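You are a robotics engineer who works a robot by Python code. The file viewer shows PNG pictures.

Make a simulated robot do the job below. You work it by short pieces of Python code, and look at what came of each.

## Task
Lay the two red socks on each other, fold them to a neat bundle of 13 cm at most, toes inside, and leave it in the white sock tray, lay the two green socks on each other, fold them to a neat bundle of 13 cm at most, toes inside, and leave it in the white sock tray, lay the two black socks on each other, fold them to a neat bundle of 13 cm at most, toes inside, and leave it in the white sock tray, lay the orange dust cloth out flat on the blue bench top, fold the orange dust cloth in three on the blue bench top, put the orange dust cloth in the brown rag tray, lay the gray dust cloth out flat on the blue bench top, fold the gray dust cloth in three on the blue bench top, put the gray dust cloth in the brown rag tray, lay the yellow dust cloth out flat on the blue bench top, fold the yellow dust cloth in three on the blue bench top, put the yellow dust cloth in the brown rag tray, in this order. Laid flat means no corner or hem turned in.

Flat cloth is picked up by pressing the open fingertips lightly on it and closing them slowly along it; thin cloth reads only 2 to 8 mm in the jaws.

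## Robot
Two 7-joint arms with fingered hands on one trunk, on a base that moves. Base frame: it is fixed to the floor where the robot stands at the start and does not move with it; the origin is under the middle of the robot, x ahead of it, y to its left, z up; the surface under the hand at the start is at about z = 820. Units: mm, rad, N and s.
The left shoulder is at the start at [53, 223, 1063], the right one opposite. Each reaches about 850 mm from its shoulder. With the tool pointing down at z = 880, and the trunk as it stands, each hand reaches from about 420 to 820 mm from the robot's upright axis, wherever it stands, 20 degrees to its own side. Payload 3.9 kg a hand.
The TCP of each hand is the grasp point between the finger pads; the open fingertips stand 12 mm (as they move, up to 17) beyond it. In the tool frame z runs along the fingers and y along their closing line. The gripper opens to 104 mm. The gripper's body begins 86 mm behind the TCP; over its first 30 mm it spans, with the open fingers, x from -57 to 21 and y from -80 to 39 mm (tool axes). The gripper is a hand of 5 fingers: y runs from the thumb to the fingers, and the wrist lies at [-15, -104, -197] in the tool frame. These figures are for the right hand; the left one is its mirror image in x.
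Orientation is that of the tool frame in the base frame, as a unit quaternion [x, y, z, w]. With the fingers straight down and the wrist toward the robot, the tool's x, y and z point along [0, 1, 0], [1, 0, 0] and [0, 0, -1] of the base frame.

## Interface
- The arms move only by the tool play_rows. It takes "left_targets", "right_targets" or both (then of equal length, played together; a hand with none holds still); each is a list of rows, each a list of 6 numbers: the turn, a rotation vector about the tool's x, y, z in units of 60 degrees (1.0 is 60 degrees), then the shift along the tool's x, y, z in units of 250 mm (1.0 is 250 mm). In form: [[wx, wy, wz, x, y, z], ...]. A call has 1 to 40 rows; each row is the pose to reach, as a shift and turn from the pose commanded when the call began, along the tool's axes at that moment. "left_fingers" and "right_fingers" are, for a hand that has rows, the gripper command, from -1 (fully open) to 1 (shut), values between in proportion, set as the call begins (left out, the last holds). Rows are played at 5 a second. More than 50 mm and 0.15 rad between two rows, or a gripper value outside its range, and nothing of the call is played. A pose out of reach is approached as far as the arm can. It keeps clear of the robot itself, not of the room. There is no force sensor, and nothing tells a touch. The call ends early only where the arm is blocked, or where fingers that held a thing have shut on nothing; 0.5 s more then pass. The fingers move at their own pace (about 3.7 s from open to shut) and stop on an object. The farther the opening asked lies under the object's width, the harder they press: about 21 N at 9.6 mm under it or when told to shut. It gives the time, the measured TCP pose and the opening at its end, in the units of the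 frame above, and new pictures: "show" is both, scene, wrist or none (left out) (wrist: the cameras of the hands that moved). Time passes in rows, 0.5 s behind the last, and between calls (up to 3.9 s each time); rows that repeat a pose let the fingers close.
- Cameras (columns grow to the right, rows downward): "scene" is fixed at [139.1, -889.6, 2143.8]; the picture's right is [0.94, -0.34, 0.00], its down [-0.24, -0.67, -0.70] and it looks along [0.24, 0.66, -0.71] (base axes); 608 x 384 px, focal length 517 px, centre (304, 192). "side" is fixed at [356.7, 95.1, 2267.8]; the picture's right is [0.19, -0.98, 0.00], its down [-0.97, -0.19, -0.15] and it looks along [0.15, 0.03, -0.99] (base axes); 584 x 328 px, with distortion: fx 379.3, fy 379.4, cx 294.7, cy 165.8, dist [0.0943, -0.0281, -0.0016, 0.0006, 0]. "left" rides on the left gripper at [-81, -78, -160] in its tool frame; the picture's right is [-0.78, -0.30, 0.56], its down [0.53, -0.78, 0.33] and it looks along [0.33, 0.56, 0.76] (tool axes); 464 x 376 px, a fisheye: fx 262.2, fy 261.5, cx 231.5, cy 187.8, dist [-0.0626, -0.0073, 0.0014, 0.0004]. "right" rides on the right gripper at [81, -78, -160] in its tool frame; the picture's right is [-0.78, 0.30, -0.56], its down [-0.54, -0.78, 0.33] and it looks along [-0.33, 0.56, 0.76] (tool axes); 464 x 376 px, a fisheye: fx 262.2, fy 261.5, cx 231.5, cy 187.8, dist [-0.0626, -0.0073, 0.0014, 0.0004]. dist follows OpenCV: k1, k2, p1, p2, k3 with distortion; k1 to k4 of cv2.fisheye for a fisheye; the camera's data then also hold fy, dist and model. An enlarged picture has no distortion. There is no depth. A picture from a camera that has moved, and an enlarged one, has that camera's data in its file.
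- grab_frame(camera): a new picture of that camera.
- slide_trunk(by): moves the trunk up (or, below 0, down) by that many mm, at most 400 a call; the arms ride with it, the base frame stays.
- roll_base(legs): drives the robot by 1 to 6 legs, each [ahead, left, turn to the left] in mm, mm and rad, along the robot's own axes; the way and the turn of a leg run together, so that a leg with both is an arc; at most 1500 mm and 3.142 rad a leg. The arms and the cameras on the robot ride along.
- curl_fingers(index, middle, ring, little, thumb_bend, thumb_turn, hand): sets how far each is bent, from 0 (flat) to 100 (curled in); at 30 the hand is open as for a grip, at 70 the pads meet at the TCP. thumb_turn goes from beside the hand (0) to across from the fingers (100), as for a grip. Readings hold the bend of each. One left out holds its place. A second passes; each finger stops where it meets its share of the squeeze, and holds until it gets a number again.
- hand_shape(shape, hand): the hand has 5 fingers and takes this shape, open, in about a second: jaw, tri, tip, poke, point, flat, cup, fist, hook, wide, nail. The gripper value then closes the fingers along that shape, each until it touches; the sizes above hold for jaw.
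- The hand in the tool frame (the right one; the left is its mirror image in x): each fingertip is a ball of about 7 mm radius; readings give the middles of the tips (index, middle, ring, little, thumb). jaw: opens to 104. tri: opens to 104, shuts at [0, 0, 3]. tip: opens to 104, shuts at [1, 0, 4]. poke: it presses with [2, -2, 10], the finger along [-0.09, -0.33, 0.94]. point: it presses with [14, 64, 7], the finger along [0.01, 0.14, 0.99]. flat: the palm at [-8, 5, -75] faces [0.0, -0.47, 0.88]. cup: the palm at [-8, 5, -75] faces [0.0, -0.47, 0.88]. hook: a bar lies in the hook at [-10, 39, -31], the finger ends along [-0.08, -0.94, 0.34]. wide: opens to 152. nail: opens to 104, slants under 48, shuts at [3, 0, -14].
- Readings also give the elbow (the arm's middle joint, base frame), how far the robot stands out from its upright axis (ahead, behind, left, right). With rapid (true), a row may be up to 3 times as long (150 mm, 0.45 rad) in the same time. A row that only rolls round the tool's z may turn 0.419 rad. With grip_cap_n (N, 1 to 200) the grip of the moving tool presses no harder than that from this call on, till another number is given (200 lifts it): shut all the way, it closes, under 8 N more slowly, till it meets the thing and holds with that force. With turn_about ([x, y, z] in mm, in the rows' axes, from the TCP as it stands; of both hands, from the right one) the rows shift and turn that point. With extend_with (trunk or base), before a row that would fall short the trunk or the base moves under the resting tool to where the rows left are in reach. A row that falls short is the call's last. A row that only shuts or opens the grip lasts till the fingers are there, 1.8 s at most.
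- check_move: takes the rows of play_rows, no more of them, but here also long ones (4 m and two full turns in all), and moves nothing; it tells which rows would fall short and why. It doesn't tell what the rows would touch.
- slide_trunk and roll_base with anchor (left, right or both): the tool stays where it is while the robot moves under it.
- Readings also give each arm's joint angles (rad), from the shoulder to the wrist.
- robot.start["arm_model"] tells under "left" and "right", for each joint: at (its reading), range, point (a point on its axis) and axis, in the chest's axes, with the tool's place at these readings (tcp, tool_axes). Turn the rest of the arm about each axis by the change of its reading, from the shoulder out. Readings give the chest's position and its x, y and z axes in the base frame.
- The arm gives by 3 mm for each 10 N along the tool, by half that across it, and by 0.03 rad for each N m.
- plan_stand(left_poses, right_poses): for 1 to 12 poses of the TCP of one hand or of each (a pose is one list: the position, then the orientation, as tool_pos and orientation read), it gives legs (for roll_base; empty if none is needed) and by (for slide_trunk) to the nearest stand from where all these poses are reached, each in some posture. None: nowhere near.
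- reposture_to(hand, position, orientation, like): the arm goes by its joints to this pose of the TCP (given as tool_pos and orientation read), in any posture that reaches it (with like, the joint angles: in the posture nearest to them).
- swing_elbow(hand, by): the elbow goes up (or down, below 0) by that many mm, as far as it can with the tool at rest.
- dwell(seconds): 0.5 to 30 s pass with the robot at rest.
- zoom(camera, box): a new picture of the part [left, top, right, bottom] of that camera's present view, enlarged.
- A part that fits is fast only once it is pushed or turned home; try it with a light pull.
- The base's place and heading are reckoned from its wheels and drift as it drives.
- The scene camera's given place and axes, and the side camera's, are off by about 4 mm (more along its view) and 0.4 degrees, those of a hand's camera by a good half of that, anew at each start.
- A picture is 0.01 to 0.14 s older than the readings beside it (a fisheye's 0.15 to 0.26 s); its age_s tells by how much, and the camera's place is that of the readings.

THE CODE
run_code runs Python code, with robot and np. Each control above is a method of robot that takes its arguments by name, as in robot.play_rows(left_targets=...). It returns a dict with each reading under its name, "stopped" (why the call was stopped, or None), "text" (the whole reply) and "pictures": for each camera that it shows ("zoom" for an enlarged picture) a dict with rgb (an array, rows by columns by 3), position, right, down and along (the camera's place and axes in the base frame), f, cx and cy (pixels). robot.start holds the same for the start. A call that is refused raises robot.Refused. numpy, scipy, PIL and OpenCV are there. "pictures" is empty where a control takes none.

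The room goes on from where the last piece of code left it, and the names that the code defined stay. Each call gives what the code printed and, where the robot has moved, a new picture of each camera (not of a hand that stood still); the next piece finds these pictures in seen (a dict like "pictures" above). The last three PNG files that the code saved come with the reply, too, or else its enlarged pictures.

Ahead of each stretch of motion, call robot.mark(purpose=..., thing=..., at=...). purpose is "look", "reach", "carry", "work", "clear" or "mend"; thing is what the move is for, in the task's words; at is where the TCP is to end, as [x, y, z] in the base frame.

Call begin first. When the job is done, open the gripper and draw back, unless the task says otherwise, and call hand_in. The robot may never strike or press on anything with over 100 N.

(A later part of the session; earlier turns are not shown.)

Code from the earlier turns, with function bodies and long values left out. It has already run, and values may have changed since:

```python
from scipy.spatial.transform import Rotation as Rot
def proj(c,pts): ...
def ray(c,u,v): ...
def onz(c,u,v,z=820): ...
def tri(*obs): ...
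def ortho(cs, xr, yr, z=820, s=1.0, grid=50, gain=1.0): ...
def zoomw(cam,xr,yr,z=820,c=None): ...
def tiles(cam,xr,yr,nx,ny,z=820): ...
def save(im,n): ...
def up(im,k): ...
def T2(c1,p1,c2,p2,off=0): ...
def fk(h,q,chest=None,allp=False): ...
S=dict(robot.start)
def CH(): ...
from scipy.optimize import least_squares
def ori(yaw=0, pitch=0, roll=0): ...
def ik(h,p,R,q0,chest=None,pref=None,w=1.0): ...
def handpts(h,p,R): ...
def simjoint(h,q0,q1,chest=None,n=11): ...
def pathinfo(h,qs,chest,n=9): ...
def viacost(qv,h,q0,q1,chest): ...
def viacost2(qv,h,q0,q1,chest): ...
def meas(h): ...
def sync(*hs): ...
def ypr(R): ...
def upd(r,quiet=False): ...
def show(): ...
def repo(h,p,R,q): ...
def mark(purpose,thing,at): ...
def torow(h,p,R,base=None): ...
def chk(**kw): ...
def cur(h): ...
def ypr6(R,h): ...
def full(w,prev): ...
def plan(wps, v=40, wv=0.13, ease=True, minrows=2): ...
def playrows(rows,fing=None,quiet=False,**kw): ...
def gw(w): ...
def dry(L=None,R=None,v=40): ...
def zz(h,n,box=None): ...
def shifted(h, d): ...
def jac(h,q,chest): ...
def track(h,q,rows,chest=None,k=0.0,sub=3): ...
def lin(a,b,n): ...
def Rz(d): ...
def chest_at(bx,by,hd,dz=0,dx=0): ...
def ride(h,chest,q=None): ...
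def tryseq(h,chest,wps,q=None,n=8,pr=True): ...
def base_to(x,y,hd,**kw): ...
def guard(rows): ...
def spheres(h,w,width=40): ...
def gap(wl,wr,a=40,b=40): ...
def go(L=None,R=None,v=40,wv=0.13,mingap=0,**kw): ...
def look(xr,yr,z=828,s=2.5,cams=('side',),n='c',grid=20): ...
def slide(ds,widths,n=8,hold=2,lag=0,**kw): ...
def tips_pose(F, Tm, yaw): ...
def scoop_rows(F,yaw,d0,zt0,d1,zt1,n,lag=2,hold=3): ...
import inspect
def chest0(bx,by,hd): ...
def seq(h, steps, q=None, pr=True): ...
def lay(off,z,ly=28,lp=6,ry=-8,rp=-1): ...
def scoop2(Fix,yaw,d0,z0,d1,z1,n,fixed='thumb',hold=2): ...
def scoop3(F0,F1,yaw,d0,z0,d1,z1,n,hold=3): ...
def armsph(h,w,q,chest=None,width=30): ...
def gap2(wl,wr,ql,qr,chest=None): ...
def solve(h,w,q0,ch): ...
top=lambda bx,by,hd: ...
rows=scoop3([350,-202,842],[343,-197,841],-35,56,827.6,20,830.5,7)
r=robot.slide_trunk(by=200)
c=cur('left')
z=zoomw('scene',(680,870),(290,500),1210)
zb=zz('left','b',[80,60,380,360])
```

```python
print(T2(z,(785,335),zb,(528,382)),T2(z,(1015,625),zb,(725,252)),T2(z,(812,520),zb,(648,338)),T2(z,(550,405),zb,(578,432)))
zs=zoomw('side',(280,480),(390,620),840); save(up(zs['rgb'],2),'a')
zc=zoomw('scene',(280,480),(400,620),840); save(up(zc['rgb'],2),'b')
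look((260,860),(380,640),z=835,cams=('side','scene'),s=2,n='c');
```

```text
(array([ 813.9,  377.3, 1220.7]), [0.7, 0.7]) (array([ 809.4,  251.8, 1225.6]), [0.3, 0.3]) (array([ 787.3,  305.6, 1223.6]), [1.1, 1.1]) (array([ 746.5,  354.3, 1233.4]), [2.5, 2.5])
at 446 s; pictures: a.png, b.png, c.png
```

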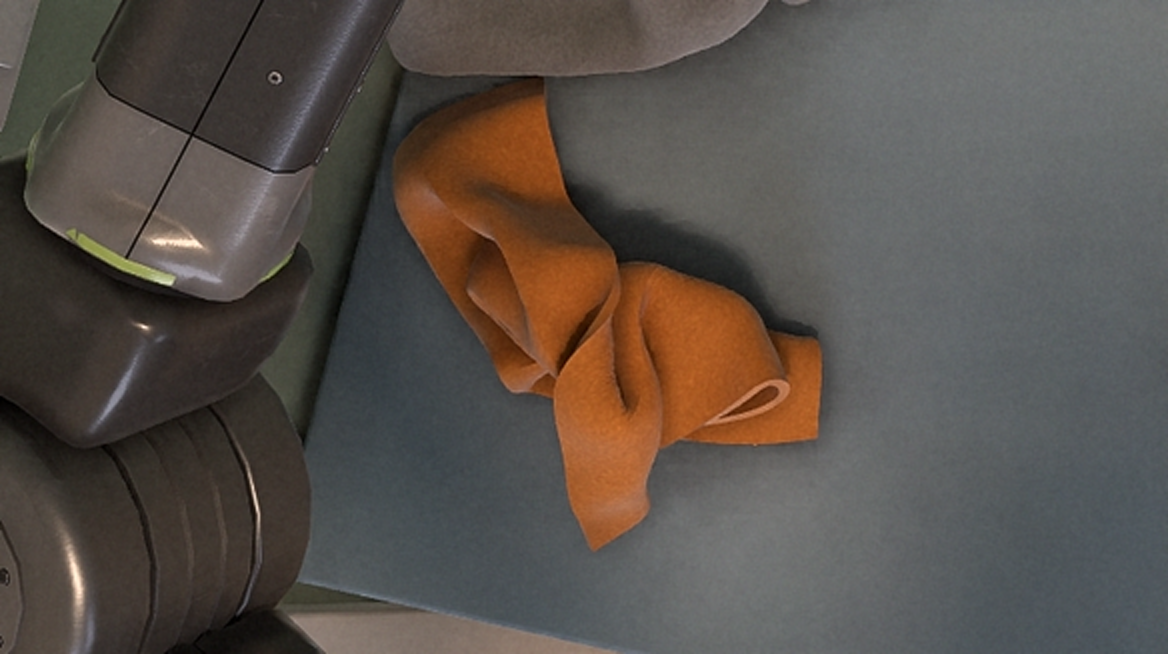

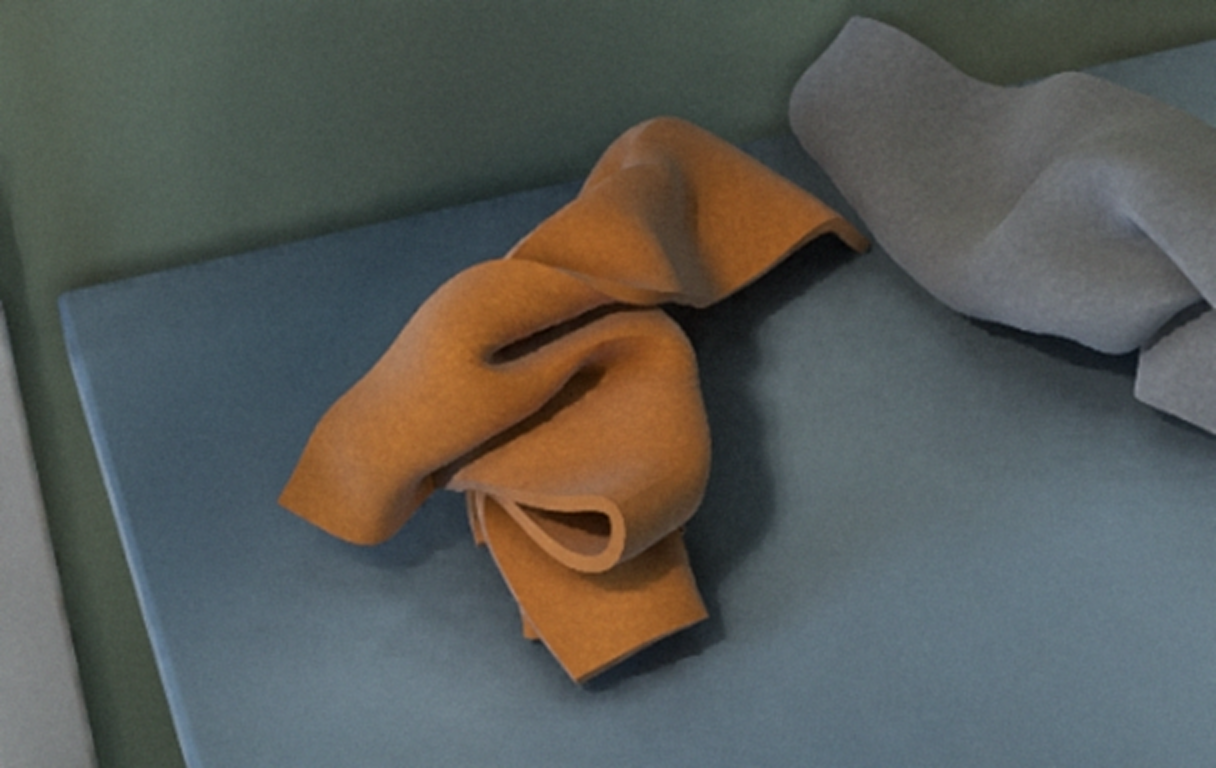

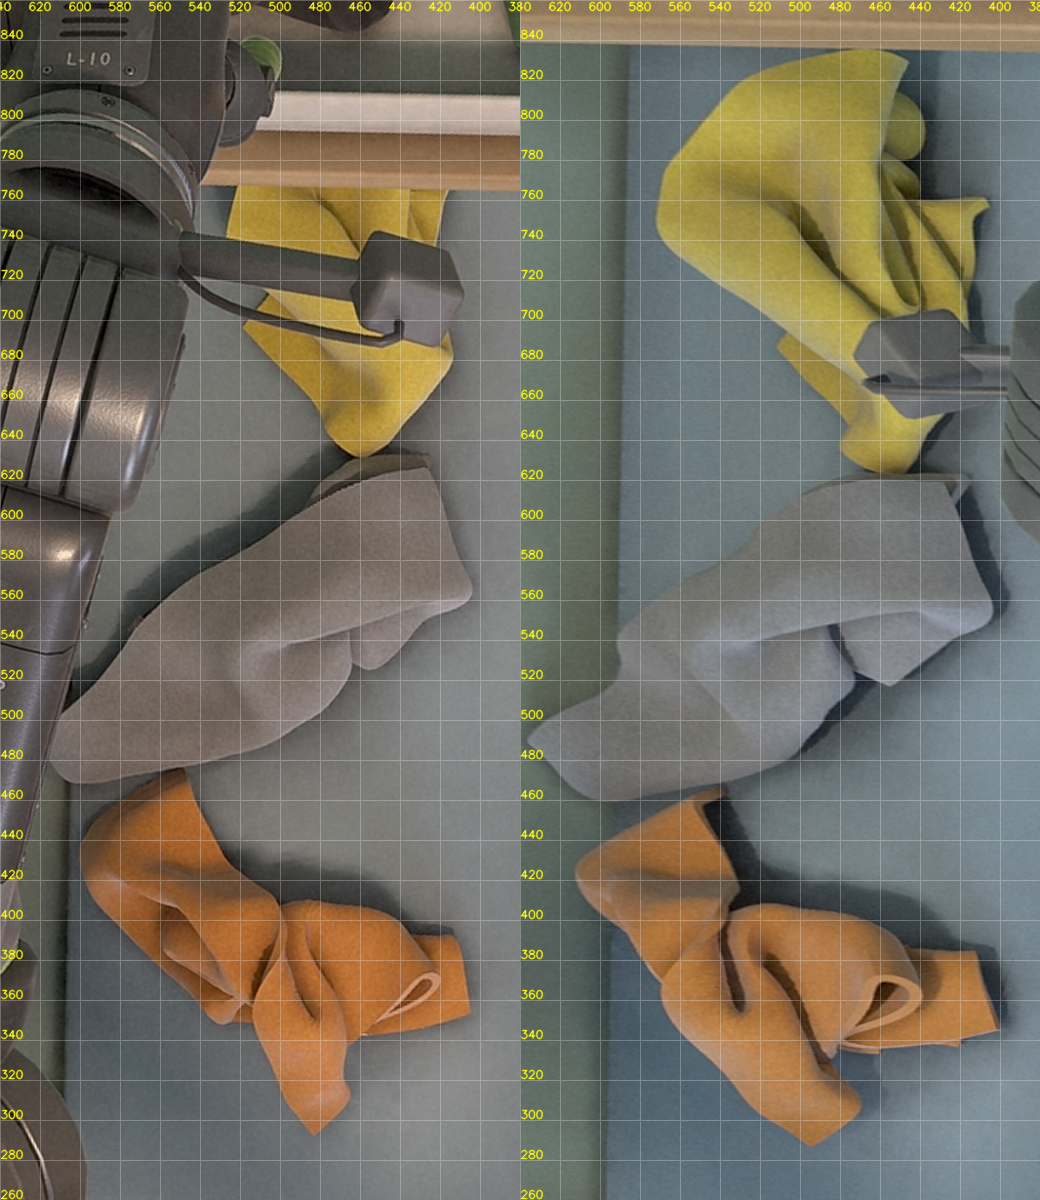

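```python
print('P1',T2(zs,(594,550),zc,(280,500)),'P2',T2(zs,(545,80),zc,(867,248)),'P3',T2(zs,(818,438),zc,(580,683)),'P4',T2(zs,(821,340),zc,(707,616)),'b',T2(zs,(648,515),zc,(375,543)),'top',T2(zs,(560,372),zc,(505,260)))
for st in [(-150,30,0),(-170,10,0),(-150,-20,12)]:
    print(st)
    seq('left',[(CH(),[[590,280,1250,0,10,0],[540,250,1160,5,10,0]]),(chest0(38,56.6,0),[],-200),(chest0(*st),[[300,470,900,10,10,0],[305,483,835,10,15,0],[330,400,1050,5,25,0],[400,150,1270,0,45,0],[400,170,1130,0,30,0],[300,170,840,0,30,0]])])
```

```text
P1 (array([289.6, 479.8, 848.2]), [3.5, 3.5]) P2 (array([472.3, 551.7, 821.9]), [3.8, 3.8]) P3 (array([350.5, 406.1, 827.8]), [3.1, 3.1]) P4 (array([388.5, 412.6, 834. ]), [4.0, 4.0]) b (array([308.8, 463.3, 840.8]), [1.6, 1.6]) top (array([358.2, 493.6, 901.5]), [1.2, 1.2])
(-150, 30, 0)
left ride [ 704.  373. 1298.   -0.   18.    0.]
  left [ 590.  280. 1250.    0.   10.    0.] q [ 1.64  0.84 -1.16  1.77  1.06 -1.49  0.85] elb [ 285.  510. 1295.] ymax 510.0 zmin 1295.0 wr [ 453.  295. 1426.] err 0
  left [ 540.  250. 1160.    5.   10.    0.] q [ 1.49  0.87 -1.24  2.07  0.87 -1.54  1.19] elb [ 277.  518. 1259.] ymax 518.0 zmin 1259.0 wr [ 402.  253. 1336.] err 0
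left ride [540. 250. 960.   5.  10.   0.]
left ride [352. 223. 960.   5.  10.   0.]
  left [300. 470. 900.  10.  10.   0.] q [ 1.37  1.71 -1.21  2.17  1.05 -0.93  0.84] elb [-117.  578. 1080.] ymax 579.0 zmin 1044.0 wr [ 162.  461. 1076.] err 0
  left [305. 483. 835.  10.  15.   0.] q [ 1.29  1.72 -1.41  2.15  0.66 -0.67  1.11] elb [-119.  578. 1079.] ymax 578.0 zmin 1079.0 wr [153. 471. 998.] err 0
  left [ 330.  400. 1050.    5.   25.    0.] q [ 1.59  1.54 -0.97  2.24  1.08 -1.18  0.86] elb [ -66.  578. 1071.] ymax 579.0 zmin 1071.0 wr [ 151.  399. 1185.] err 0
  left [ 400.  150. 1270.    0.   45.    0.] q [ 2.06  0.58 -1.02  1.9   0.71 -1.65  1.02] elb [ 170.  416. 1167.] ymax 572.0 zmin 1070.0 wr [ 187.  165. 1336.] err 0
  left [ 400.  170. 1130.    0.   30.    0.] q [ 1.85  0.7  -1.06  2.05  0.79 -1.66  1.1 ] elb [ 166.  448. 1105.] ymax 448.0 zmin 1105.0 wr [ 211.  185. 1249.] err 0
  left [300. 170. 840.   0.  30.   0.] q [ 1.22  0.87 -1.53  2.5  -0.08 -1.63  1.54] elb [106. 488. 953.] ymax 488.0 zmin 953.0 wr [111. 185. 958.] err 0
(-170, 10, 0)
left ride [ 704.  373. 1298.   -0.   18.    0.]
  left [ 590.  280. 1250.    0.   10.    0.] q [ 1.64  0.84 -1.16  1.77  1.06 -1.49  0.85] elb [ 285.  510. 1295.] ymax 510.0 zmin 1295.0 wr [ 453.  295. 1426.] err 0
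  left [ 540.  250. 1160.    5.   10.    0.] q [ 1.49  0.87 -1.24  2.07  0.87 -1.54  1.19] elb [ 277.  518. 1259.] ymax 518.0 zmin 1259.0 wr [ 402.  253. 1336.] err 0
left ride [540. 250. 960.   5.  10.   0.]
left ride [332. 203. 960.   5.  10.   0.]
  left [300. 470. 900.  10.  10.   0.] q [ 1.37  1.67 -1.2   2.06  1.09 -0.91  0.75] elb [-124.  559. 1075.] ymax 559.0 zmin 1044.0 wr [ 162.  461. 1076.] err 0
  left [305. 483. 835.  10.  15.   0.] q [ 1.28  1.68 -1.38  2.04  0.74 -0.64  1.01] elb [-127.  559. 1074.] ymax 559.0 zmin 1074.0 wr [153. 471. 998.] err 0
  left [ 330.  400. 1050.    5.   25.    0.] q [ 1.58  1.52 -0.98  2.15  1.09 -1.13  0.78] elb [ -80.  558. 1070.] ymax 559.0 zmin 1070.0 wr [ 151.  399. 1185.] err 0
  left [ 400.  150. 1270.    0.   45.    0.] q [ 2.03  0.62 -1.01  1.85  0.7  -1.57  0.97] elb [ 147.  407. 1158.] ymax 552.0 zmin 1069.0 wr [ 187.  165. 1336.] err 0
  left [ 400.  170. 1130.    0.   30.    0.] q [ 1.83  0.74 -1.05  1.99  0.79 -1.59  1.04] elb [ 138.  438. 1099.] ymax 438.0 zmin 1099.0 wr [ 211.  185. 1249.] err 0
  left [300. 170. 840.   0.  30.   0.] q [ 1.18  0.94 -1.45  2.45 -0.05 -1.5   1.5 ] elb [ 66. 485. 957.] ymax 485.0 zmin 957.0 wr [111. 185. 958.] err 0
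(-150, -20, 12)
left ride [ 704.  373. 1298.   -0.   18.    0.]
  left [ 590.  280. 1250.    0.   10.    0.] q [ 1.64  0.84 -1.16  1.77  1.06 -1.49  0.85] elb [ 285.  510. 1295.] ymax 510.0 zmin 1295.0 wr [ 453.  295. 1426.] err 0
  left [ 540.  250. 1160.    5.   10.    0.] q [ 1.49  0.87 -1.24  2.07  0.87 -1.54  1.19] elb [ 277.  518. 1259.] ymax 518.0 zmin 1259.0 wr [ 402.  253. 1336.] err 0
left ride [540. 250. 960.   5.  10.   0.]
left ride [301. 274. 960.  17.  10.   0.]
  left [300. 470. 900.  10.  10.   0.] q [ 1.4   1.38 -1.17  1.92  1.11 -0.96  0.61] elb [-130.  536. 1045.] ymax 536.0 zmin 1040.0 wr [ 162.  461. 1076.] err 0
  left [305. 483. 835.  10.  15.   0.] q [ 1.25  1.4  -1.25  1.9   0.87 -0.69  0.76] elb [-141.  535. 1036.] ymax 536.0 zmin 1036.0 wr [153. 471. 998.] err 0
  left [ 330.  400. 1050.    5.   25.    0.] q [ 1.61  1.26 -1.02  2.02  1.09 -1.1   0.68] elb [ -91.  533. 1061.] ymax 536.0 zmin 1039.0 wr [ 151.  399. 1185.] err 0
  left [ 400.  150. 1270.    0.   45.    0.] q [ 2.04  0.49 -1.04  1.78  0.75 -1.42  0.97] elb [ 103.  402. 1166.] ymax 527.0 zmin 1066.0 wr [ 187.  165. 1336.] err 0
  left [ 400.  170. 1130.    0.   30.    0.] q [ 1.85  0.59 -1.11  1.91  0.83 -1.45  1.  ] elb [  98.  429. 1109.] ymax 429.0 zmin 1109.0 wr [ 211.  185. 1249.] err 0
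  left [300. 170. 840.   0.  30.   0.] q [ 1.23  0.82 -1.47  2.38 -0.   -1.36  1.42] elb [ 17. 473. 951.] ymax 473.0 zmin 951.0 wr [111. 185. 958.] err 0
at 446 s; pictures: none, as the robot has not moved
```

```python
mark('work','black socks',[766,380,1213])
go(L=[[750,380,1275,-2,12,0],[766,381,1248,-2,7,0],[766,381,1213,-2,6,0]],v=[25,18,11],hold=1)
mark('clear','black socks',[540,250,1160])
go(L=[[764,381,1255,-2,8,0],[690,345,1290,0,12,0],[590,280,1255,0,12,0],[540,250,1160,5,14,0]],v=[16,36,42,42])
z=zoomw('scene',(680,870),(290,500),1210); save(up(z['rgb'],2),'a')
look((680,880),(190,590),z=1208,cams=('side',),s=3.5,n='b');
```

```text
left [ 764.8  378.  1213.9] ypr [-2.3  5.9  0. ] w 28.1 q [ 1.67  0.46 -1.15  0.61  1.17 -1.16  0.07] elb [350.0, 410.0, 1309.0] ('err', array([-1.2, -3. ,  0.9]))
right [ 555.3 -178.2 1174.8] ypr [-7.7  2.2  0.1] w 31.4 q [ 1.52  0.89 -1.19  1.89 -2.1   1.58 -2.11] elb [269.0, -408.0, 1267.0] ('err', array([-1.1, -2.6,  0. ]))
t 449.3 base [38.2, 56.6, -0.003] chest [12.6, 58.4, 1270.4] 0.2 [-384.0, 7.0]
left [ 537.7  247.3 1160.8] ypr [ 5.1 14.2  0.2] w 28.1 q [ 1.51  0.88 -1.3   2.13  0.8  -1.53  1.25] elb [273.0, 522.0, 1262.0] ('err', array([-2.3, -2.7,  0.8]))
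right [ 555.2 -178.2 1175. ] ypr [-7.7  2.2  0.1] w 31.4 q [ 1.52  0.89 -1.19  1.88 -2.1   1.58 -2.11] elb [270.0, -407.0, 1267.0] ('err', array([-1.2, -2.6,  0.2]))
t 452.6 base [38.2, 56.6, -0.003] chest [11.5, 58.5, 1269.7] 0.1 [-384.0, 7.0]
at 453 s; pictures: scene, left, side, a.png, b.png
```

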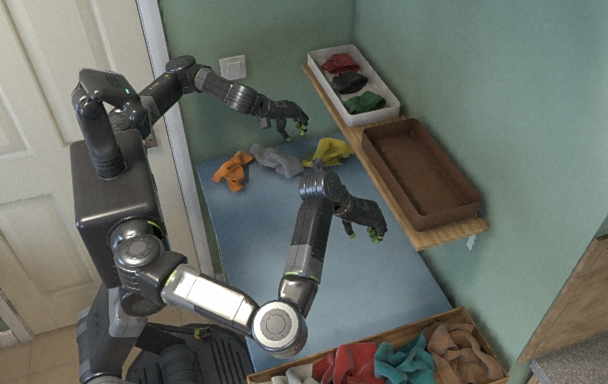

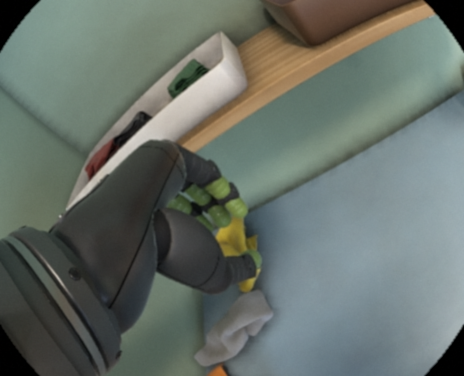

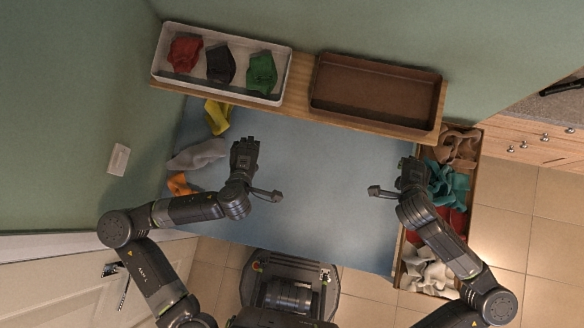

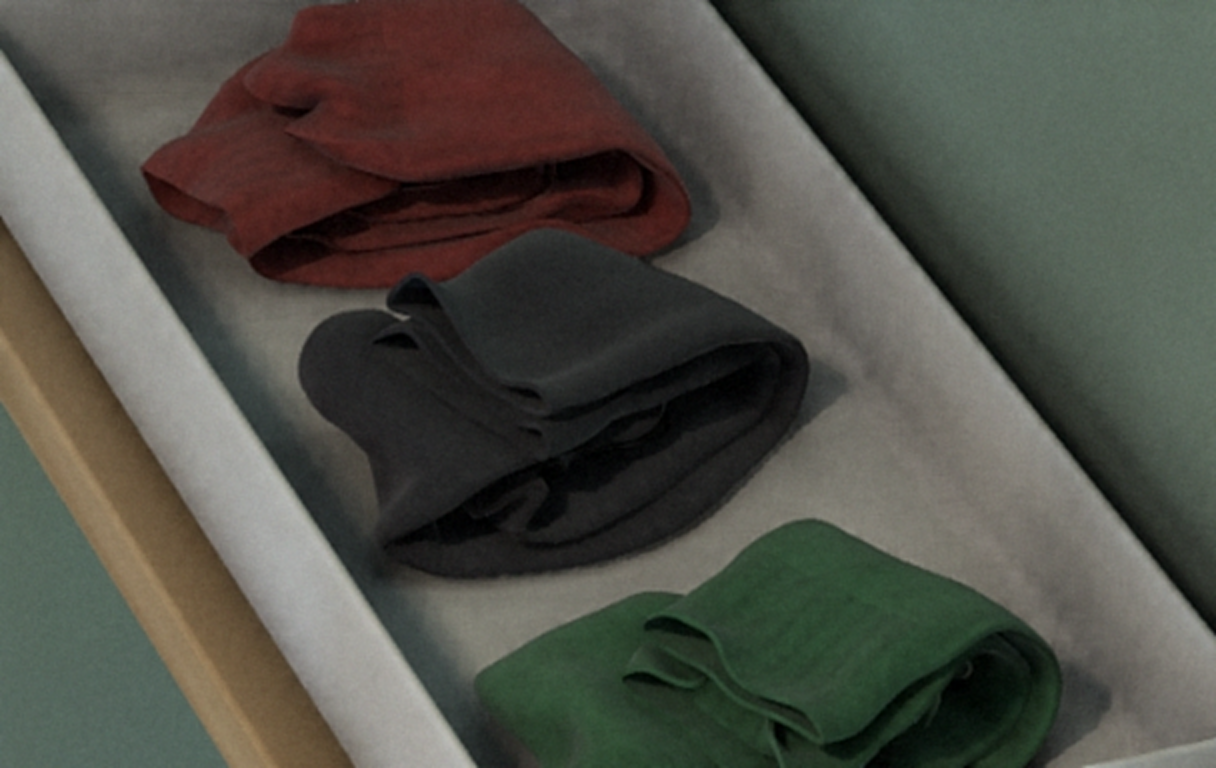

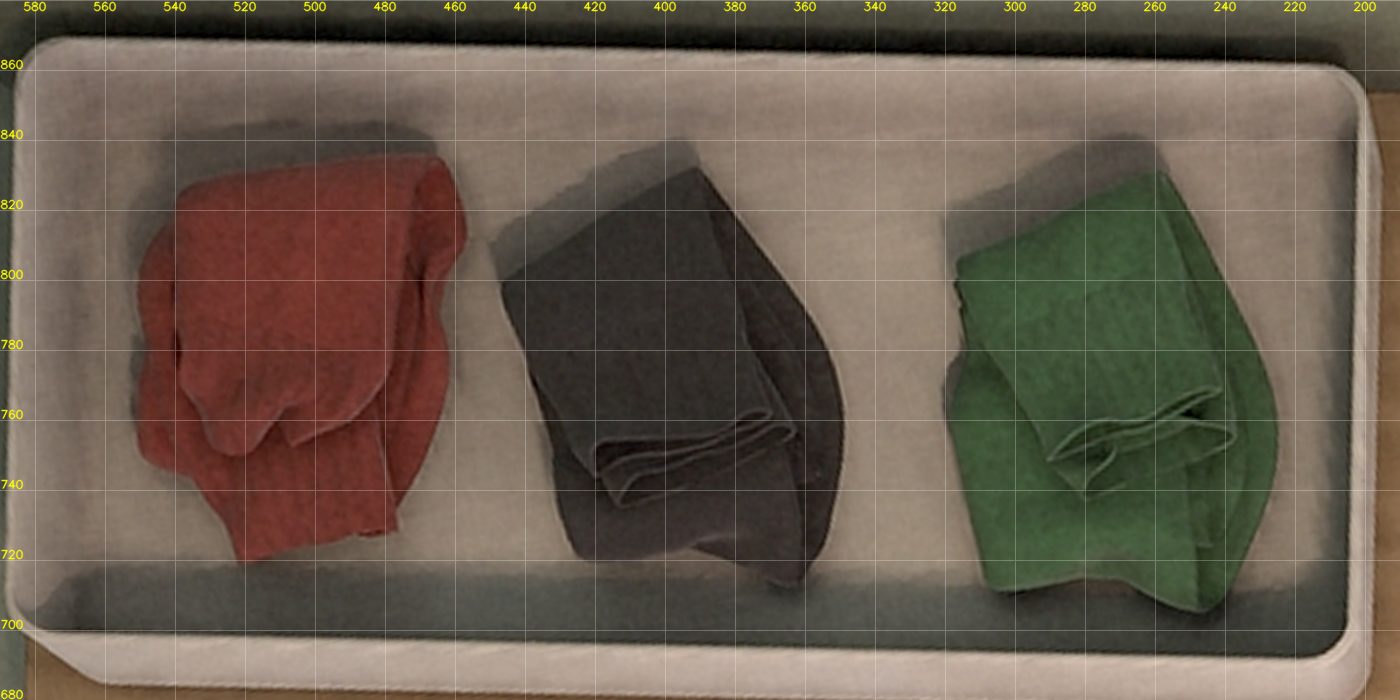

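```python
mark('reach','orange dust cloth',[300,480,850])
r=robot.slide_trunk(by=-200); upd(r,True); sync()
base_to(-200,-20,10)
go(L=[[265,380,940,12,22,0],[262,465,890,10,33,0]],v=40,wl=40)
za=zz('left','a',[130,60,400,330])
zs=zoomw('side',(280,480),(390,620),840); save(up(zs['rgb'],2),'b')
zc=zoomw('scene',(240,420),(400,580),860); save(up(zc['rgb'],2),'c')
```

```text
left [256.3 255.6 959.1] ypr [15.4 13.9 -0.1] w 28.1 q [ 1.23  0.74 -0.73  2.27  0.65 -1.87  1.04] elb [-1.0, 457.0, 957.0] ('err', array([0., 0., 0.]))
right [ 349.6 -159.8  973.5] ypr [2.6 1.9 0.1] w 31.4 q [ 1.61  0.93 -1.06  2.04 -2.08  1.69 -2.07] elb [141.0, -442.0, 1048.0] ('err', array([0., 0., 0.]))
t 457.6 base [-198.9, -20.4, 0.184] chest [-184.8, -17.2, 1067.1] 8.9 [-185.0, 207.0]
left [261.3 464.8 891.4] ypr [ 9.9 33.2  0. ] w 40.3 q [ 0.43  1.51 -0.44  2.09  0.32 -0.57  1.24] elb [-222.0, 534.0, 1039.0] ('err', array([-0.7, -0.2,  1.4]))
right [ 347.2 -159.7  974.9] ypr [2.6 2.1 0.1] w 31.4 q [ 1.61  0.93 -1.06  2.04 -2.08  1.69 -2.07] elb [140.0, -442.0, 1048.0] ('err', array([-2.4,  0.1,  1.4]))
t 460.4 base [-199.1, -20.4, 0.184] chest [-187.4, -17.1, 1067.1] 8.8 [-185.0, 207.0]
at 460 s; pictures: scene, right, left, side, a.png, b.png, c.png
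```

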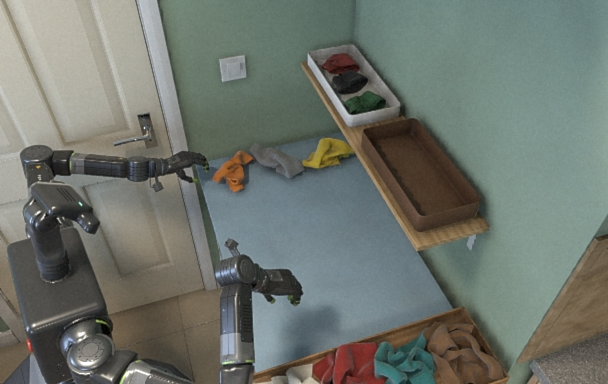

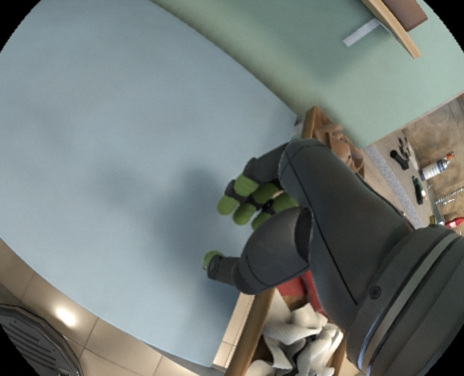

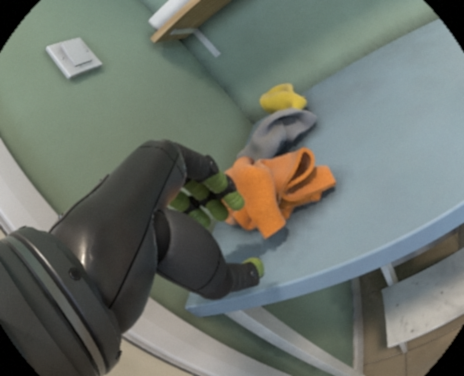

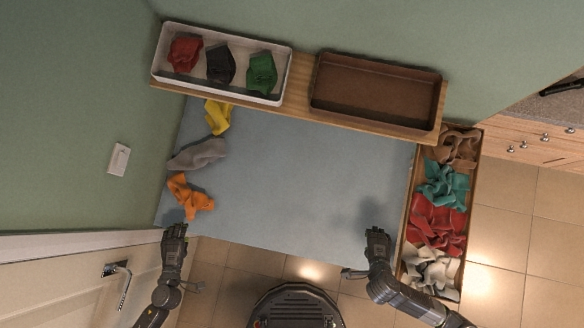

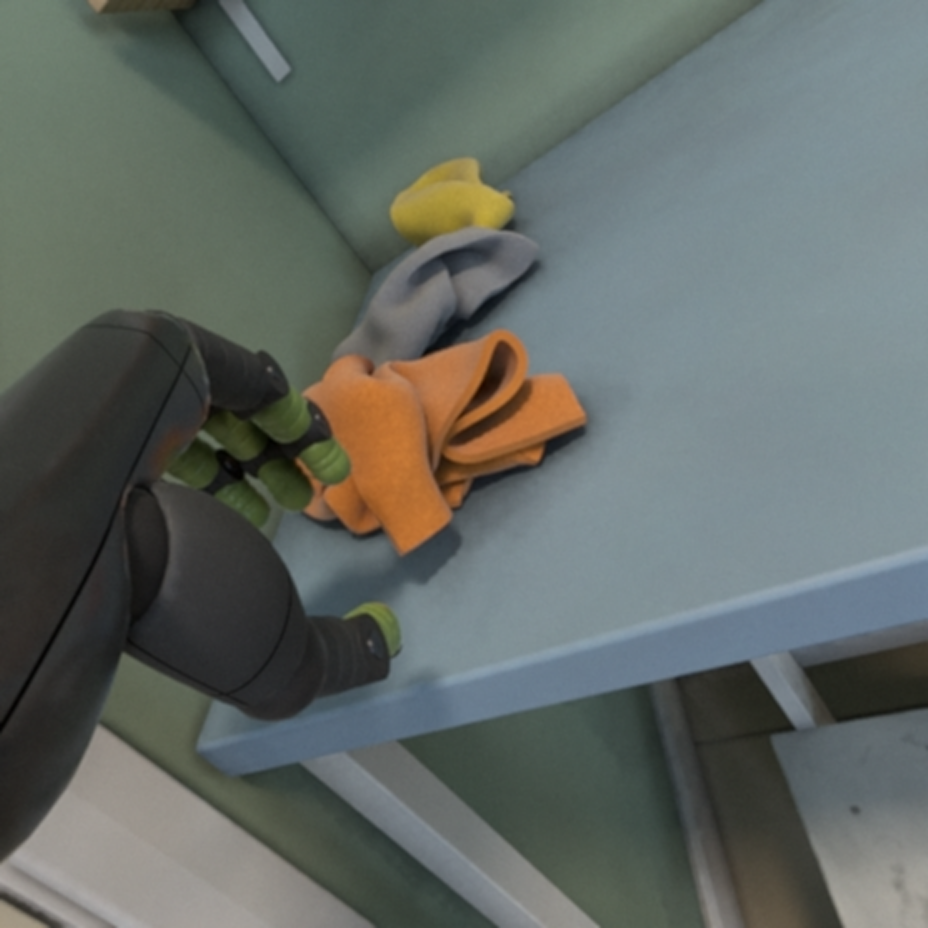

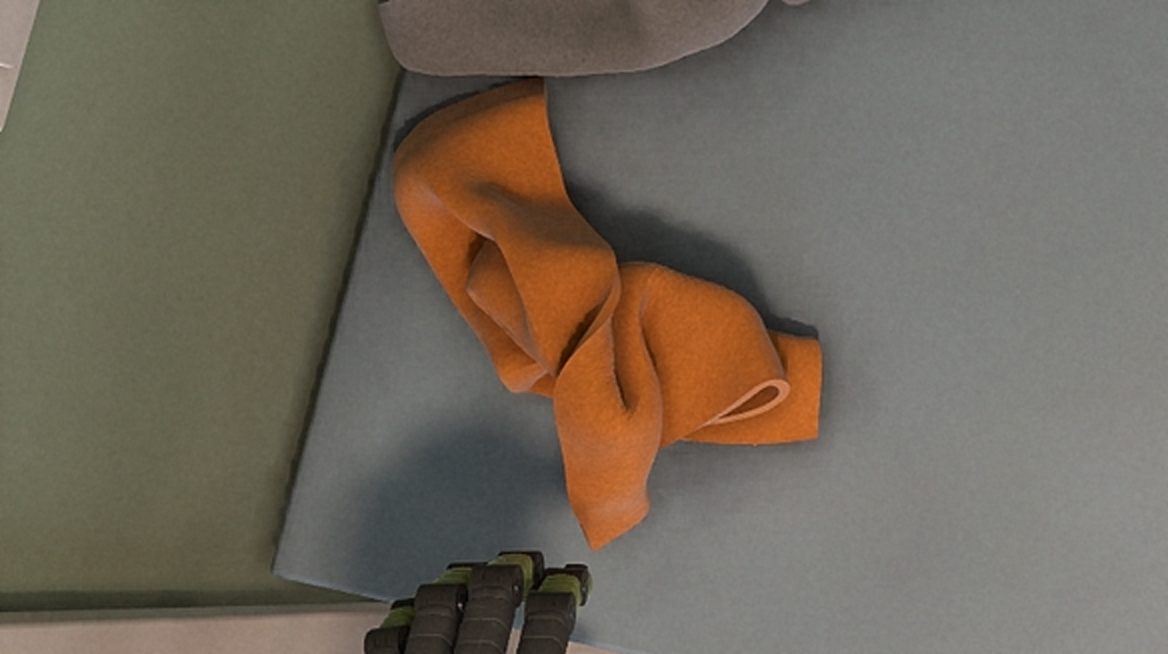

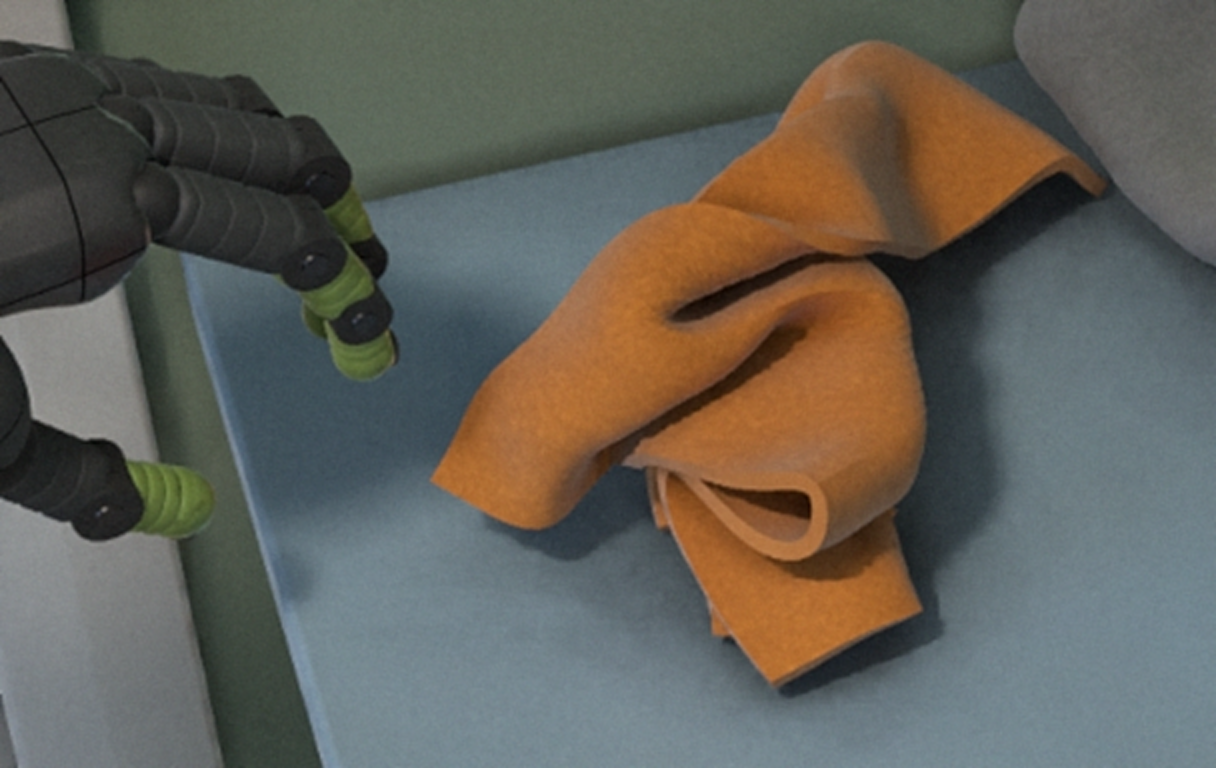

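```python
print('P1',T2(za,(402,555),zs,(594,550)),T2(za,(402,555),zc,(432,481)))
print('b',T2(za,(451,516),zs,(647,514)),T2(za,(451,516),zc,(545,527)))
print('l',T2(zs,(572,505),zc,(488,380)))
print('P3',T2(za,(586,421),zs,(818,438)),T2(za,(586,421),zc,(778,685)))
Tt=np.array(S['left_tool_pos'])+ori(*cur('left')[3:])@np.array(S['left_fingertips'][4]); print('thumb',Tt,onz(zc,185/2,500/2,Tt[2]))
```

```text
P1 (array([295. , 473.8, 850.5]), [4.8, 4.8]) (array([283.7, 462.5, 861.4]), [2.4, 2.4])
b (array([312.4, 456.7, 845.3]), [5.5, 5.5]) (array([305.9, 448.9, 851.8]), [2.2, 2.2])
l (array([306.4, 486.9, 868. ]), [3.1, 3.1])
P3 (array([353.6, 400.6, 831.5]), [3.9, 3.9]) (array([346. , 396.3, 837. ]), [1.4, 1.4])
thumb [239.86875143 461.63034861 873.52082511] [228.20167688 466.40104405 873.52082511]
at 460 s; pictures: none, as the robot has not moved
```

```python
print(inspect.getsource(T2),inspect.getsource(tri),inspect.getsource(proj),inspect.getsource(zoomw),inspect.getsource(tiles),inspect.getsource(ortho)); print({k:(v if k!='rgb' else v.shape) for k,v in zs.items()})
def sh(c,o): d=dict(c); d['position']=np.array(c['position'],float)+np.r_[o[0],o[1],0]; return d
obs=[((402,555),(594,550),(432,481)),((586,421),(818,438),(778,685))]
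def res(x):
    r=[]
    for i,(a,b,c) in enumerate(obs):
        Pp=x[4+3*i:7+3*i]
        for cam_,px,s in ((za,a,1/2.),(sh(zs,x[:2]),b,1/2.),(sh(zc,x[2:4]),c,1/2.5)):
            r+=list((np.ravel(proj(cam_,Pp))[:2]*2-px)*s)
    r+=list((np.ravel(proj(sh(zc,x[2:4]),Tt))[:2]*2-(185,500))/2.5)
    r+=[(x[2]-x[0]-7)*.5,(x[3]-x[1])*.5]
    return r
o=least_squares(res,[4,-5,11,-5,295,475,850,353,400,830]); print(o.x.round(1),np.round(o.fun,1))
```

```text
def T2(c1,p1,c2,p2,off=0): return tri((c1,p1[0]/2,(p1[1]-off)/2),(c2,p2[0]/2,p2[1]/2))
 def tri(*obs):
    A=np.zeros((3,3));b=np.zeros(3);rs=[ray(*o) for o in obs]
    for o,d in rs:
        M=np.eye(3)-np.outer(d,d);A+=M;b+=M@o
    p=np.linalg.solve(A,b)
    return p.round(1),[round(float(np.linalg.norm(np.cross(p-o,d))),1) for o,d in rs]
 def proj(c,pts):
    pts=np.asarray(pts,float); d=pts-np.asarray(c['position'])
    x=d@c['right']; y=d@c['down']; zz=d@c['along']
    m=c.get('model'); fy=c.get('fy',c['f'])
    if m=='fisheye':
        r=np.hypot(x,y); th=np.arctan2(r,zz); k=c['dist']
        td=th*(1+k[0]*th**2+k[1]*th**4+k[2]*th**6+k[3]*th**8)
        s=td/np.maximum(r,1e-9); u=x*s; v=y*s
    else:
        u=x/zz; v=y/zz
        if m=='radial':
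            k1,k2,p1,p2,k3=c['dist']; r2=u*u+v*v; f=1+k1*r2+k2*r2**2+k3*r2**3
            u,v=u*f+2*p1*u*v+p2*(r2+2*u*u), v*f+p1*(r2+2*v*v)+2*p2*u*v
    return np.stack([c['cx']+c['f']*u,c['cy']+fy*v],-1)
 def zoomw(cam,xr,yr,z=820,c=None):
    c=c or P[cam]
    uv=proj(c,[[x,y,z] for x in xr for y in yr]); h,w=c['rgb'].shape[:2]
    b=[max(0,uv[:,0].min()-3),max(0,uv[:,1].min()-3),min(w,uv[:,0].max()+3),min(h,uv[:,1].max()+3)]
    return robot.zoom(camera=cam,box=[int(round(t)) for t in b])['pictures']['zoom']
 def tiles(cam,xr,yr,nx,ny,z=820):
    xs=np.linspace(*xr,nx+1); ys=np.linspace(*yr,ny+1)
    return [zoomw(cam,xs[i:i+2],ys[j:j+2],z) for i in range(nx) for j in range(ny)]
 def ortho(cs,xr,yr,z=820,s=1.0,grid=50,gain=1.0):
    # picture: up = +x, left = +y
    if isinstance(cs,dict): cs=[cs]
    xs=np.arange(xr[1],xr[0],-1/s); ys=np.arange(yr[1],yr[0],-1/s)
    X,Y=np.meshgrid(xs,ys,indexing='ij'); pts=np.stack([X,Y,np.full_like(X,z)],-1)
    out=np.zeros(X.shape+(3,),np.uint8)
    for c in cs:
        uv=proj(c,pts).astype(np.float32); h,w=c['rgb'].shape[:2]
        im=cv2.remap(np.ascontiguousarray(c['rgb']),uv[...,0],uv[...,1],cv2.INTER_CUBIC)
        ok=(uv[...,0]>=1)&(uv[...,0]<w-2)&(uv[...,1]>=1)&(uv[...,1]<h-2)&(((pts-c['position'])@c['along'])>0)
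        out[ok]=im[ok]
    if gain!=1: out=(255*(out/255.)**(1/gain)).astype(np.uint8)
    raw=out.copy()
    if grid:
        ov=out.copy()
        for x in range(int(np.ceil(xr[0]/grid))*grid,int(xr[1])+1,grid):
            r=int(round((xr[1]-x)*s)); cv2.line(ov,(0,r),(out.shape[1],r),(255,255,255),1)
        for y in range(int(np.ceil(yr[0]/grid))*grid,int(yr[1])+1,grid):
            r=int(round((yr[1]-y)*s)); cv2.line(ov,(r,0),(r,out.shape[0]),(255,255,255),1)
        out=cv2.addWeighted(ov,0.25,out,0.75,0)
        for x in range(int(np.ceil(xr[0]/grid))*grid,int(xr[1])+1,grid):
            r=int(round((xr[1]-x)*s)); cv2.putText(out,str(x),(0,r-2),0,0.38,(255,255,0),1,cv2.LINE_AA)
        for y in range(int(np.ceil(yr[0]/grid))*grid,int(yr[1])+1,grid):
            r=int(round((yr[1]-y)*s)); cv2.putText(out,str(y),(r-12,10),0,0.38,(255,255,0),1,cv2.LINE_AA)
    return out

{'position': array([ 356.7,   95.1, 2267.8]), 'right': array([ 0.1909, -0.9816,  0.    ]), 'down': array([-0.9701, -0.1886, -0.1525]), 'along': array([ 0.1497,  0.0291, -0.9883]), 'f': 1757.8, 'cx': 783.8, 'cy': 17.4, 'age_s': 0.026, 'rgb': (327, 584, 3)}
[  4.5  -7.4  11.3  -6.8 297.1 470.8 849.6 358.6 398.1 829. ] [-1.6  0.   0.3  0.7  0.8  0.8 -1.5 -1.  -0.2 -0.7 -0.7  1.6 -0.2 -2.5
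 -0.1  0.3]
at 460 s; pictures: none, as the robot has not moved
```

```python
OFF={'side':np.array([4.5,-7.4]),'scene':np.array([11.3,-6.8])}
_zoomw=zoomw
def zoomw(cam,xr,yr,z=820,c=None):
    r=_zoomw(cam,xr,yr,z,c)
    return sh(r,OFF[cam]) if cam in OFF else r
def ang_of(R,seed=None):
    s=[np.degrees(np.arctan2(R[1,1],R[0,1])),np.degrees(np.arcsin(np.clip(R[2,1],-1,1))),0] if seed is None else seed
    return least_squares(lambda a:Rot.from_matrix(ori(*a).T@R).as_rotvec(),s).x
def twist(yaw,pitch,tw): return ang_of(ori(yaw,pitch,0)@Rot.from_euler('z',tw,degrees=True).as_matrix())
a=twist(10,47,20); print(a,ori(*a).round(2))
W=[[272,468,860,*a],[292,469,854,*a],[309,469,855,*a]]
o=track('left',S['left_joint angles'],plan({'left':W},20)['left']); print(o[-1])
```

```text
[-3.94059947 45.21965523 14.4856606 ] [[ 0.07  0.69  0.72]
 [ 0.97 -0.23  0.13]
 [ 0.25  0.69 -0.68]]
(array([ 0.52297045,  1.3294514 , -0.64009195,  1.81790702, -0.59000709,
       -0.18699467,  1.64927072]), array([-197.41671823,  526.22496681,  984.07146999]), array([ 95.77848437, 481.97263739, 921.35376769]), np.float64(2.3393978610174693e-10))
at 460 s; pictures: none, as the robot has not moved
```

```python
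for p_,tw in ((38,12),(40,18),(35,10)):
    a=twist(10,p_,tw); print(p_,tw,a.round())
    tryseq('left',CH(),[[275,468,861,*a],[308,469,855,*a],[320,440,960,8,35,5],[360,300,1150,3,35,0],[400,170,1270,0,40,0]],n=10)
```

```text
38 12 [ 0. 37.  7.]
  left [275. 468. 861.   0.  37.   7.] q [ 0.35  1.44 -0.45  1.96  0.08 -0.32  1.21] elb [-218.  531. 1015.] ymax 533.0 zmin 1015.0 wr [ 72. 469. 955.] err 0
  left [308. 469. 855.   0.  37.   7.] q [ 0.6   1.32 -0.64  1.86  0.28 -0.34  0.95] elb [-190.  527.  986.] ymax 531.0 zmin 986.0 wr [105. 470. 949.] err 0
  left [320. 440. 960.   8.  35.   5.] q [ 0.96  1.26 -0.67  2.    0.59 -0.81  0.79] elb [-153.  527.  996.] ymax 529.0 zmin 990.0 wr [ 122.  418. 1063.] err 0
  left [ 360.  300. 1150.    3.   35.    0.] q [ 1.58  0.77 -0.71  1.86  0.78 -1.39  0.66] elb [  13.  466. 1043.] ymax 525.0 zmin 994.0 wr [ 161.  304. 1252.] err 0
  left [ 400.  170. 1270.    0.   40.    0.] q [ 1.9   0.37 -0.81  1.54  0.67 -1.46  0.68] elb [  92.  364. 1131.] ymax 458.0 zmin 1050.0 wr [ 193.  185. 1354.] err 0
40 18 [-4. 39. 11.]
  left [275. 468. 861.  -4.  39.  11.] q [ 0.31  1.45 -0.43  1.93 -0.01 -0.22  1.21] elb [-221.  531. 1017.] ymax 533.0 zmin 1017.0 wr [ 71. 479. 951.] err 0
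  left [308. 469. 855.  -4.  39.  11.] q [ 0.65  1.35 -0.72  1.83  0.22 -0.23  0.94] elb [-191.  529.  995.] ymax 531.0 zmin 995.0 wr [104. 480. 945.] err 0
  left [320. 440. 960.   8.  35.   5.] q [ 1.02  1.28 -0.75  2.    0.58 -0.8   0.82] elb [-154.  529. 1004.] ymax 531.0 zmin 999.0 wr [ 122.  418. 1063.] err 0
  left [ 360.  300. 1150.    3.   35.    0.] q [ 1.61  0.79 -0.76  1.86  0.8  -1.37  0.68] elb [   8.  471. 1049.] ymax 527.0 zmin 1002.0 wr [ 161.  304. 1252.] err 0
  left [ 400.  170. 1270.    0.   40.    0.] q [ 1.92  0.38 -0.85  1.54  0.7  -1.45  0.7 ] elb [  88.  368. 1136.] ymax 462.0 zmin 1057.0 wr [ 193.  185. 1354.] err 0
35 10 [ 2. 35.  6.]
  left [275. 468. 861.   2.  35.   6.] q [ 0.43  1.44 -0.51  1.97  0.28 -0.38  1.06] elb [-215.  531. 1016.] ymax 533.0 zmin 1016.0 wr [ 77. 466. 965.] err 0
  left [308. 469. 855.   2.  35.   6.] q [ 0.63  1.31 -0.63  1.86  0.44 -0.41  0.83] elb [-186.  526.  984.] ymax 531.0 zmin 984.0 wr [110. 467. 959.] err 0
  left [320. 440. 960.   8.  35.   5.] q [ 0.91  1.24 -0.61  2.    0.59 -0.83  0.76] elb [-151.  525.  988.] ymax 527.0 zmin 986.0 wr [ 122.  418. 1063.] err 0
  left [ 360.  300. 1150.    3.   35.    0.] q [ 1.56  0.75 -0.68  1.86  0.77 -1.41  0.64] elb [  16.  463. 1037.] ymax 523.0 zmin 986.0 wr [ 161.  305. 1252.] err 0
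  left [ 400.  170. 1270.    0.   40.    0.] q [ 1.89  0.35 -0.79  1.54  0.65 -1.47  0.67] elb [  95.  360. 1127.] ymax 454.0 zmin 1045.0 wr [ 193.  185. 1354.] err 0
at 460 s; pictures: none, as the robot has not moved
```

```python
for yw,p_,tw in ((14,52,30),(18,50,32)):
    a=twist(yw,p_,tw); R_=ori(*a); print(a.round(),R_[:,1].round(2),'dot',R_[:,1]@[-0.32,-0.66,0.68])
    p,r=spheres('left',np.r_[313,469,857,a],44); print('low',[(i,(p[i]).round().tolist(),round(p[i,2]-r[i])) for i in (4,9,13,16,18,19)],'ymax',(p[:,1]+r).max())
    tryseq('left',CH(),[[278,464,868,*a],[313,469,857,*a],[320,440,960,8,35,5],[360,300,1150,3,35,0],[400,170,1270,0,40,0]],n=10)
```

```text
[-6. 48. 23.] [ 0.64 -0.36  0.68] dot 0.4948665334602055
low [(4, [297.0, 480.0, 835.0], 826), (9, [259.0, 478.0, 849.0], 836), (13, [217.0, 473.0, 869.0], 849), (16, [186.0, 471.0, 919.0], 877), (18, [97.0, 482.0, 913.0], 851), (19, [132.0, 392.0, 872.0], 846)] ymax 544.2067736305546
  left [278. 464. 868.  -6.  48.  23.] q [ 0.04  1.3  -0.13  1.93 -0.69 -0.15  1.53] elb [-235.  519.  971.] ymax 533.0 zmin 971.0 wr [ 62. 477. 924.] err 0
  left [313. 469. 857.  -6.  48.  23.] q [ 0.37  1.24 -0.43  1.8  -0.64 -0.12  1.45] elb [-201.  517.  955.] ymax 519.0 zmin 955.0 wr [ 97. 482. 913.] err 0
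  left [320. 440. 960.   8.  35.   5.] q [ 1.19  1.32 -0.95  2.    0.56 -0.76  0.9 ] elb [-156.  532. 1022.] ymax 533.0 zmin 979.0 wr [ 122.  418. 1063.] err 0
  left [ 360.  300. 1150.    3.   35.    0.] q [ 1.7   0.85 -0.89  1.86  0.85 -1.3   0.74] elb [  -6.  480. 1069.] ymax 530.0 zmin 1022.0 wr [ 161.  304. 1252.] err 0
  left [ 400.  170. 1270.    0.   40.    0.] q [ 1.98  0.43 -0.95  1.54  0.76 -1.4   0.76] elb [  78.  378. 1151.] ymax 472.0 zmin 1076.0 wr [ 193.  185. 1354.] err 0
[-4. 45. 24.] [ 0.68 -0.34  0.65] dot 0.44490839173741026
low [(4, [295.0, 479.0, 836.0], 827), (9, [258.0, 475.0, 852.0], 839), (13, [217.0, 469.0, 873.0], 853), (16, [188.0, 464.0, 924.0], 882), (18, [99.0, 471.0, 922.0], 860), (19, [137.0, 383.0, 878.0], 852)] ymax 532.9385215946011
  left [278. 464. 868.  -4.  45.  24.] q [ 0.14  1.37 -0.27  1.96 -0.49 -0.26  1.39] elb [-227.  526.  992.] ymax 533.0 zmin 992.0 wr [ 64. 466. 933.] err 0
  left [313. 469. 857.  -4.  45.  24.] q [ 0.47  1.28 -0.55  1.84 -0.37 -0.22  1.22] elb [-196.  522.  969.] ymax 526.0 zmin 969.0 wr [ 99. 471. 922.] err 0
  left [320. 440. 960.   8.  35.   5.] q [ 1.09  1.3  -0.83  2.    0.57 -0.78  0.86] elb [-155.  530. 1012.] ymax 531.0 zmin 983.0 wr [ 122.  418. 1063.] err 0
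  left [ 360.  300. 1150.    3.   35.    0.] q [ 1.65  0.82 -0.81  1.86  0.82 -1.34  0.71] elb [   2.  475. 1058.] ymax 529.0 zmin 1011.0 wr [ 161.  304. 1252.] err 0
  left [ 400.  170. 1270.    0.   40.    0.] q [ 1.95  0.4  -0.89  1.54  0.72 -1.43  0.73] elb [  84.  372. 1142.] ymax 466.0 zmin 1065.0 wr [ 193.  185. 1354.] err 0
at 460 s; pictures: none, as the robot has not moved
```

```python
a=twist(18,50,32)
go(L=[[272,462,868,*a],[292,465,860,*a],[311,469,857,*a]],v=[16,12,9],wl=44)
zz('left','a',[150,120,330,300])
zc=zoomw('scene',(250,380),(420,540),860); save(up(zc['rgb'],2),'c')
```

```text
left [309.9 468.5 858.1] ypr [-3.8 45.2 23.9] w 43.6 q [ 0.5   1.32 -0.61  1.86 -0.45 -0.25  1.33] elb [-198.0, 526.0, 979.0] ('err', array([-1.1, -0.5,  1.1]))
right [ 347.2 -159.7  974.9] ypr [2.6 2.1 0.1] w 31.4 q [ 1.61  0.93 -1.06  2.04 -2.08  1.69 -2.07] elb [140.0, -442.0, 1048.0] ('err', array([-2.4,  0.1,  1.4]))
t 463.2 base [-199.1, -20.4, 0.184] chest [-187.2, -17.1, 1067.1] 8.8 [-185.0, 207.0]
at 463 s; pictures: scene, left, side, a.png, c.png
```

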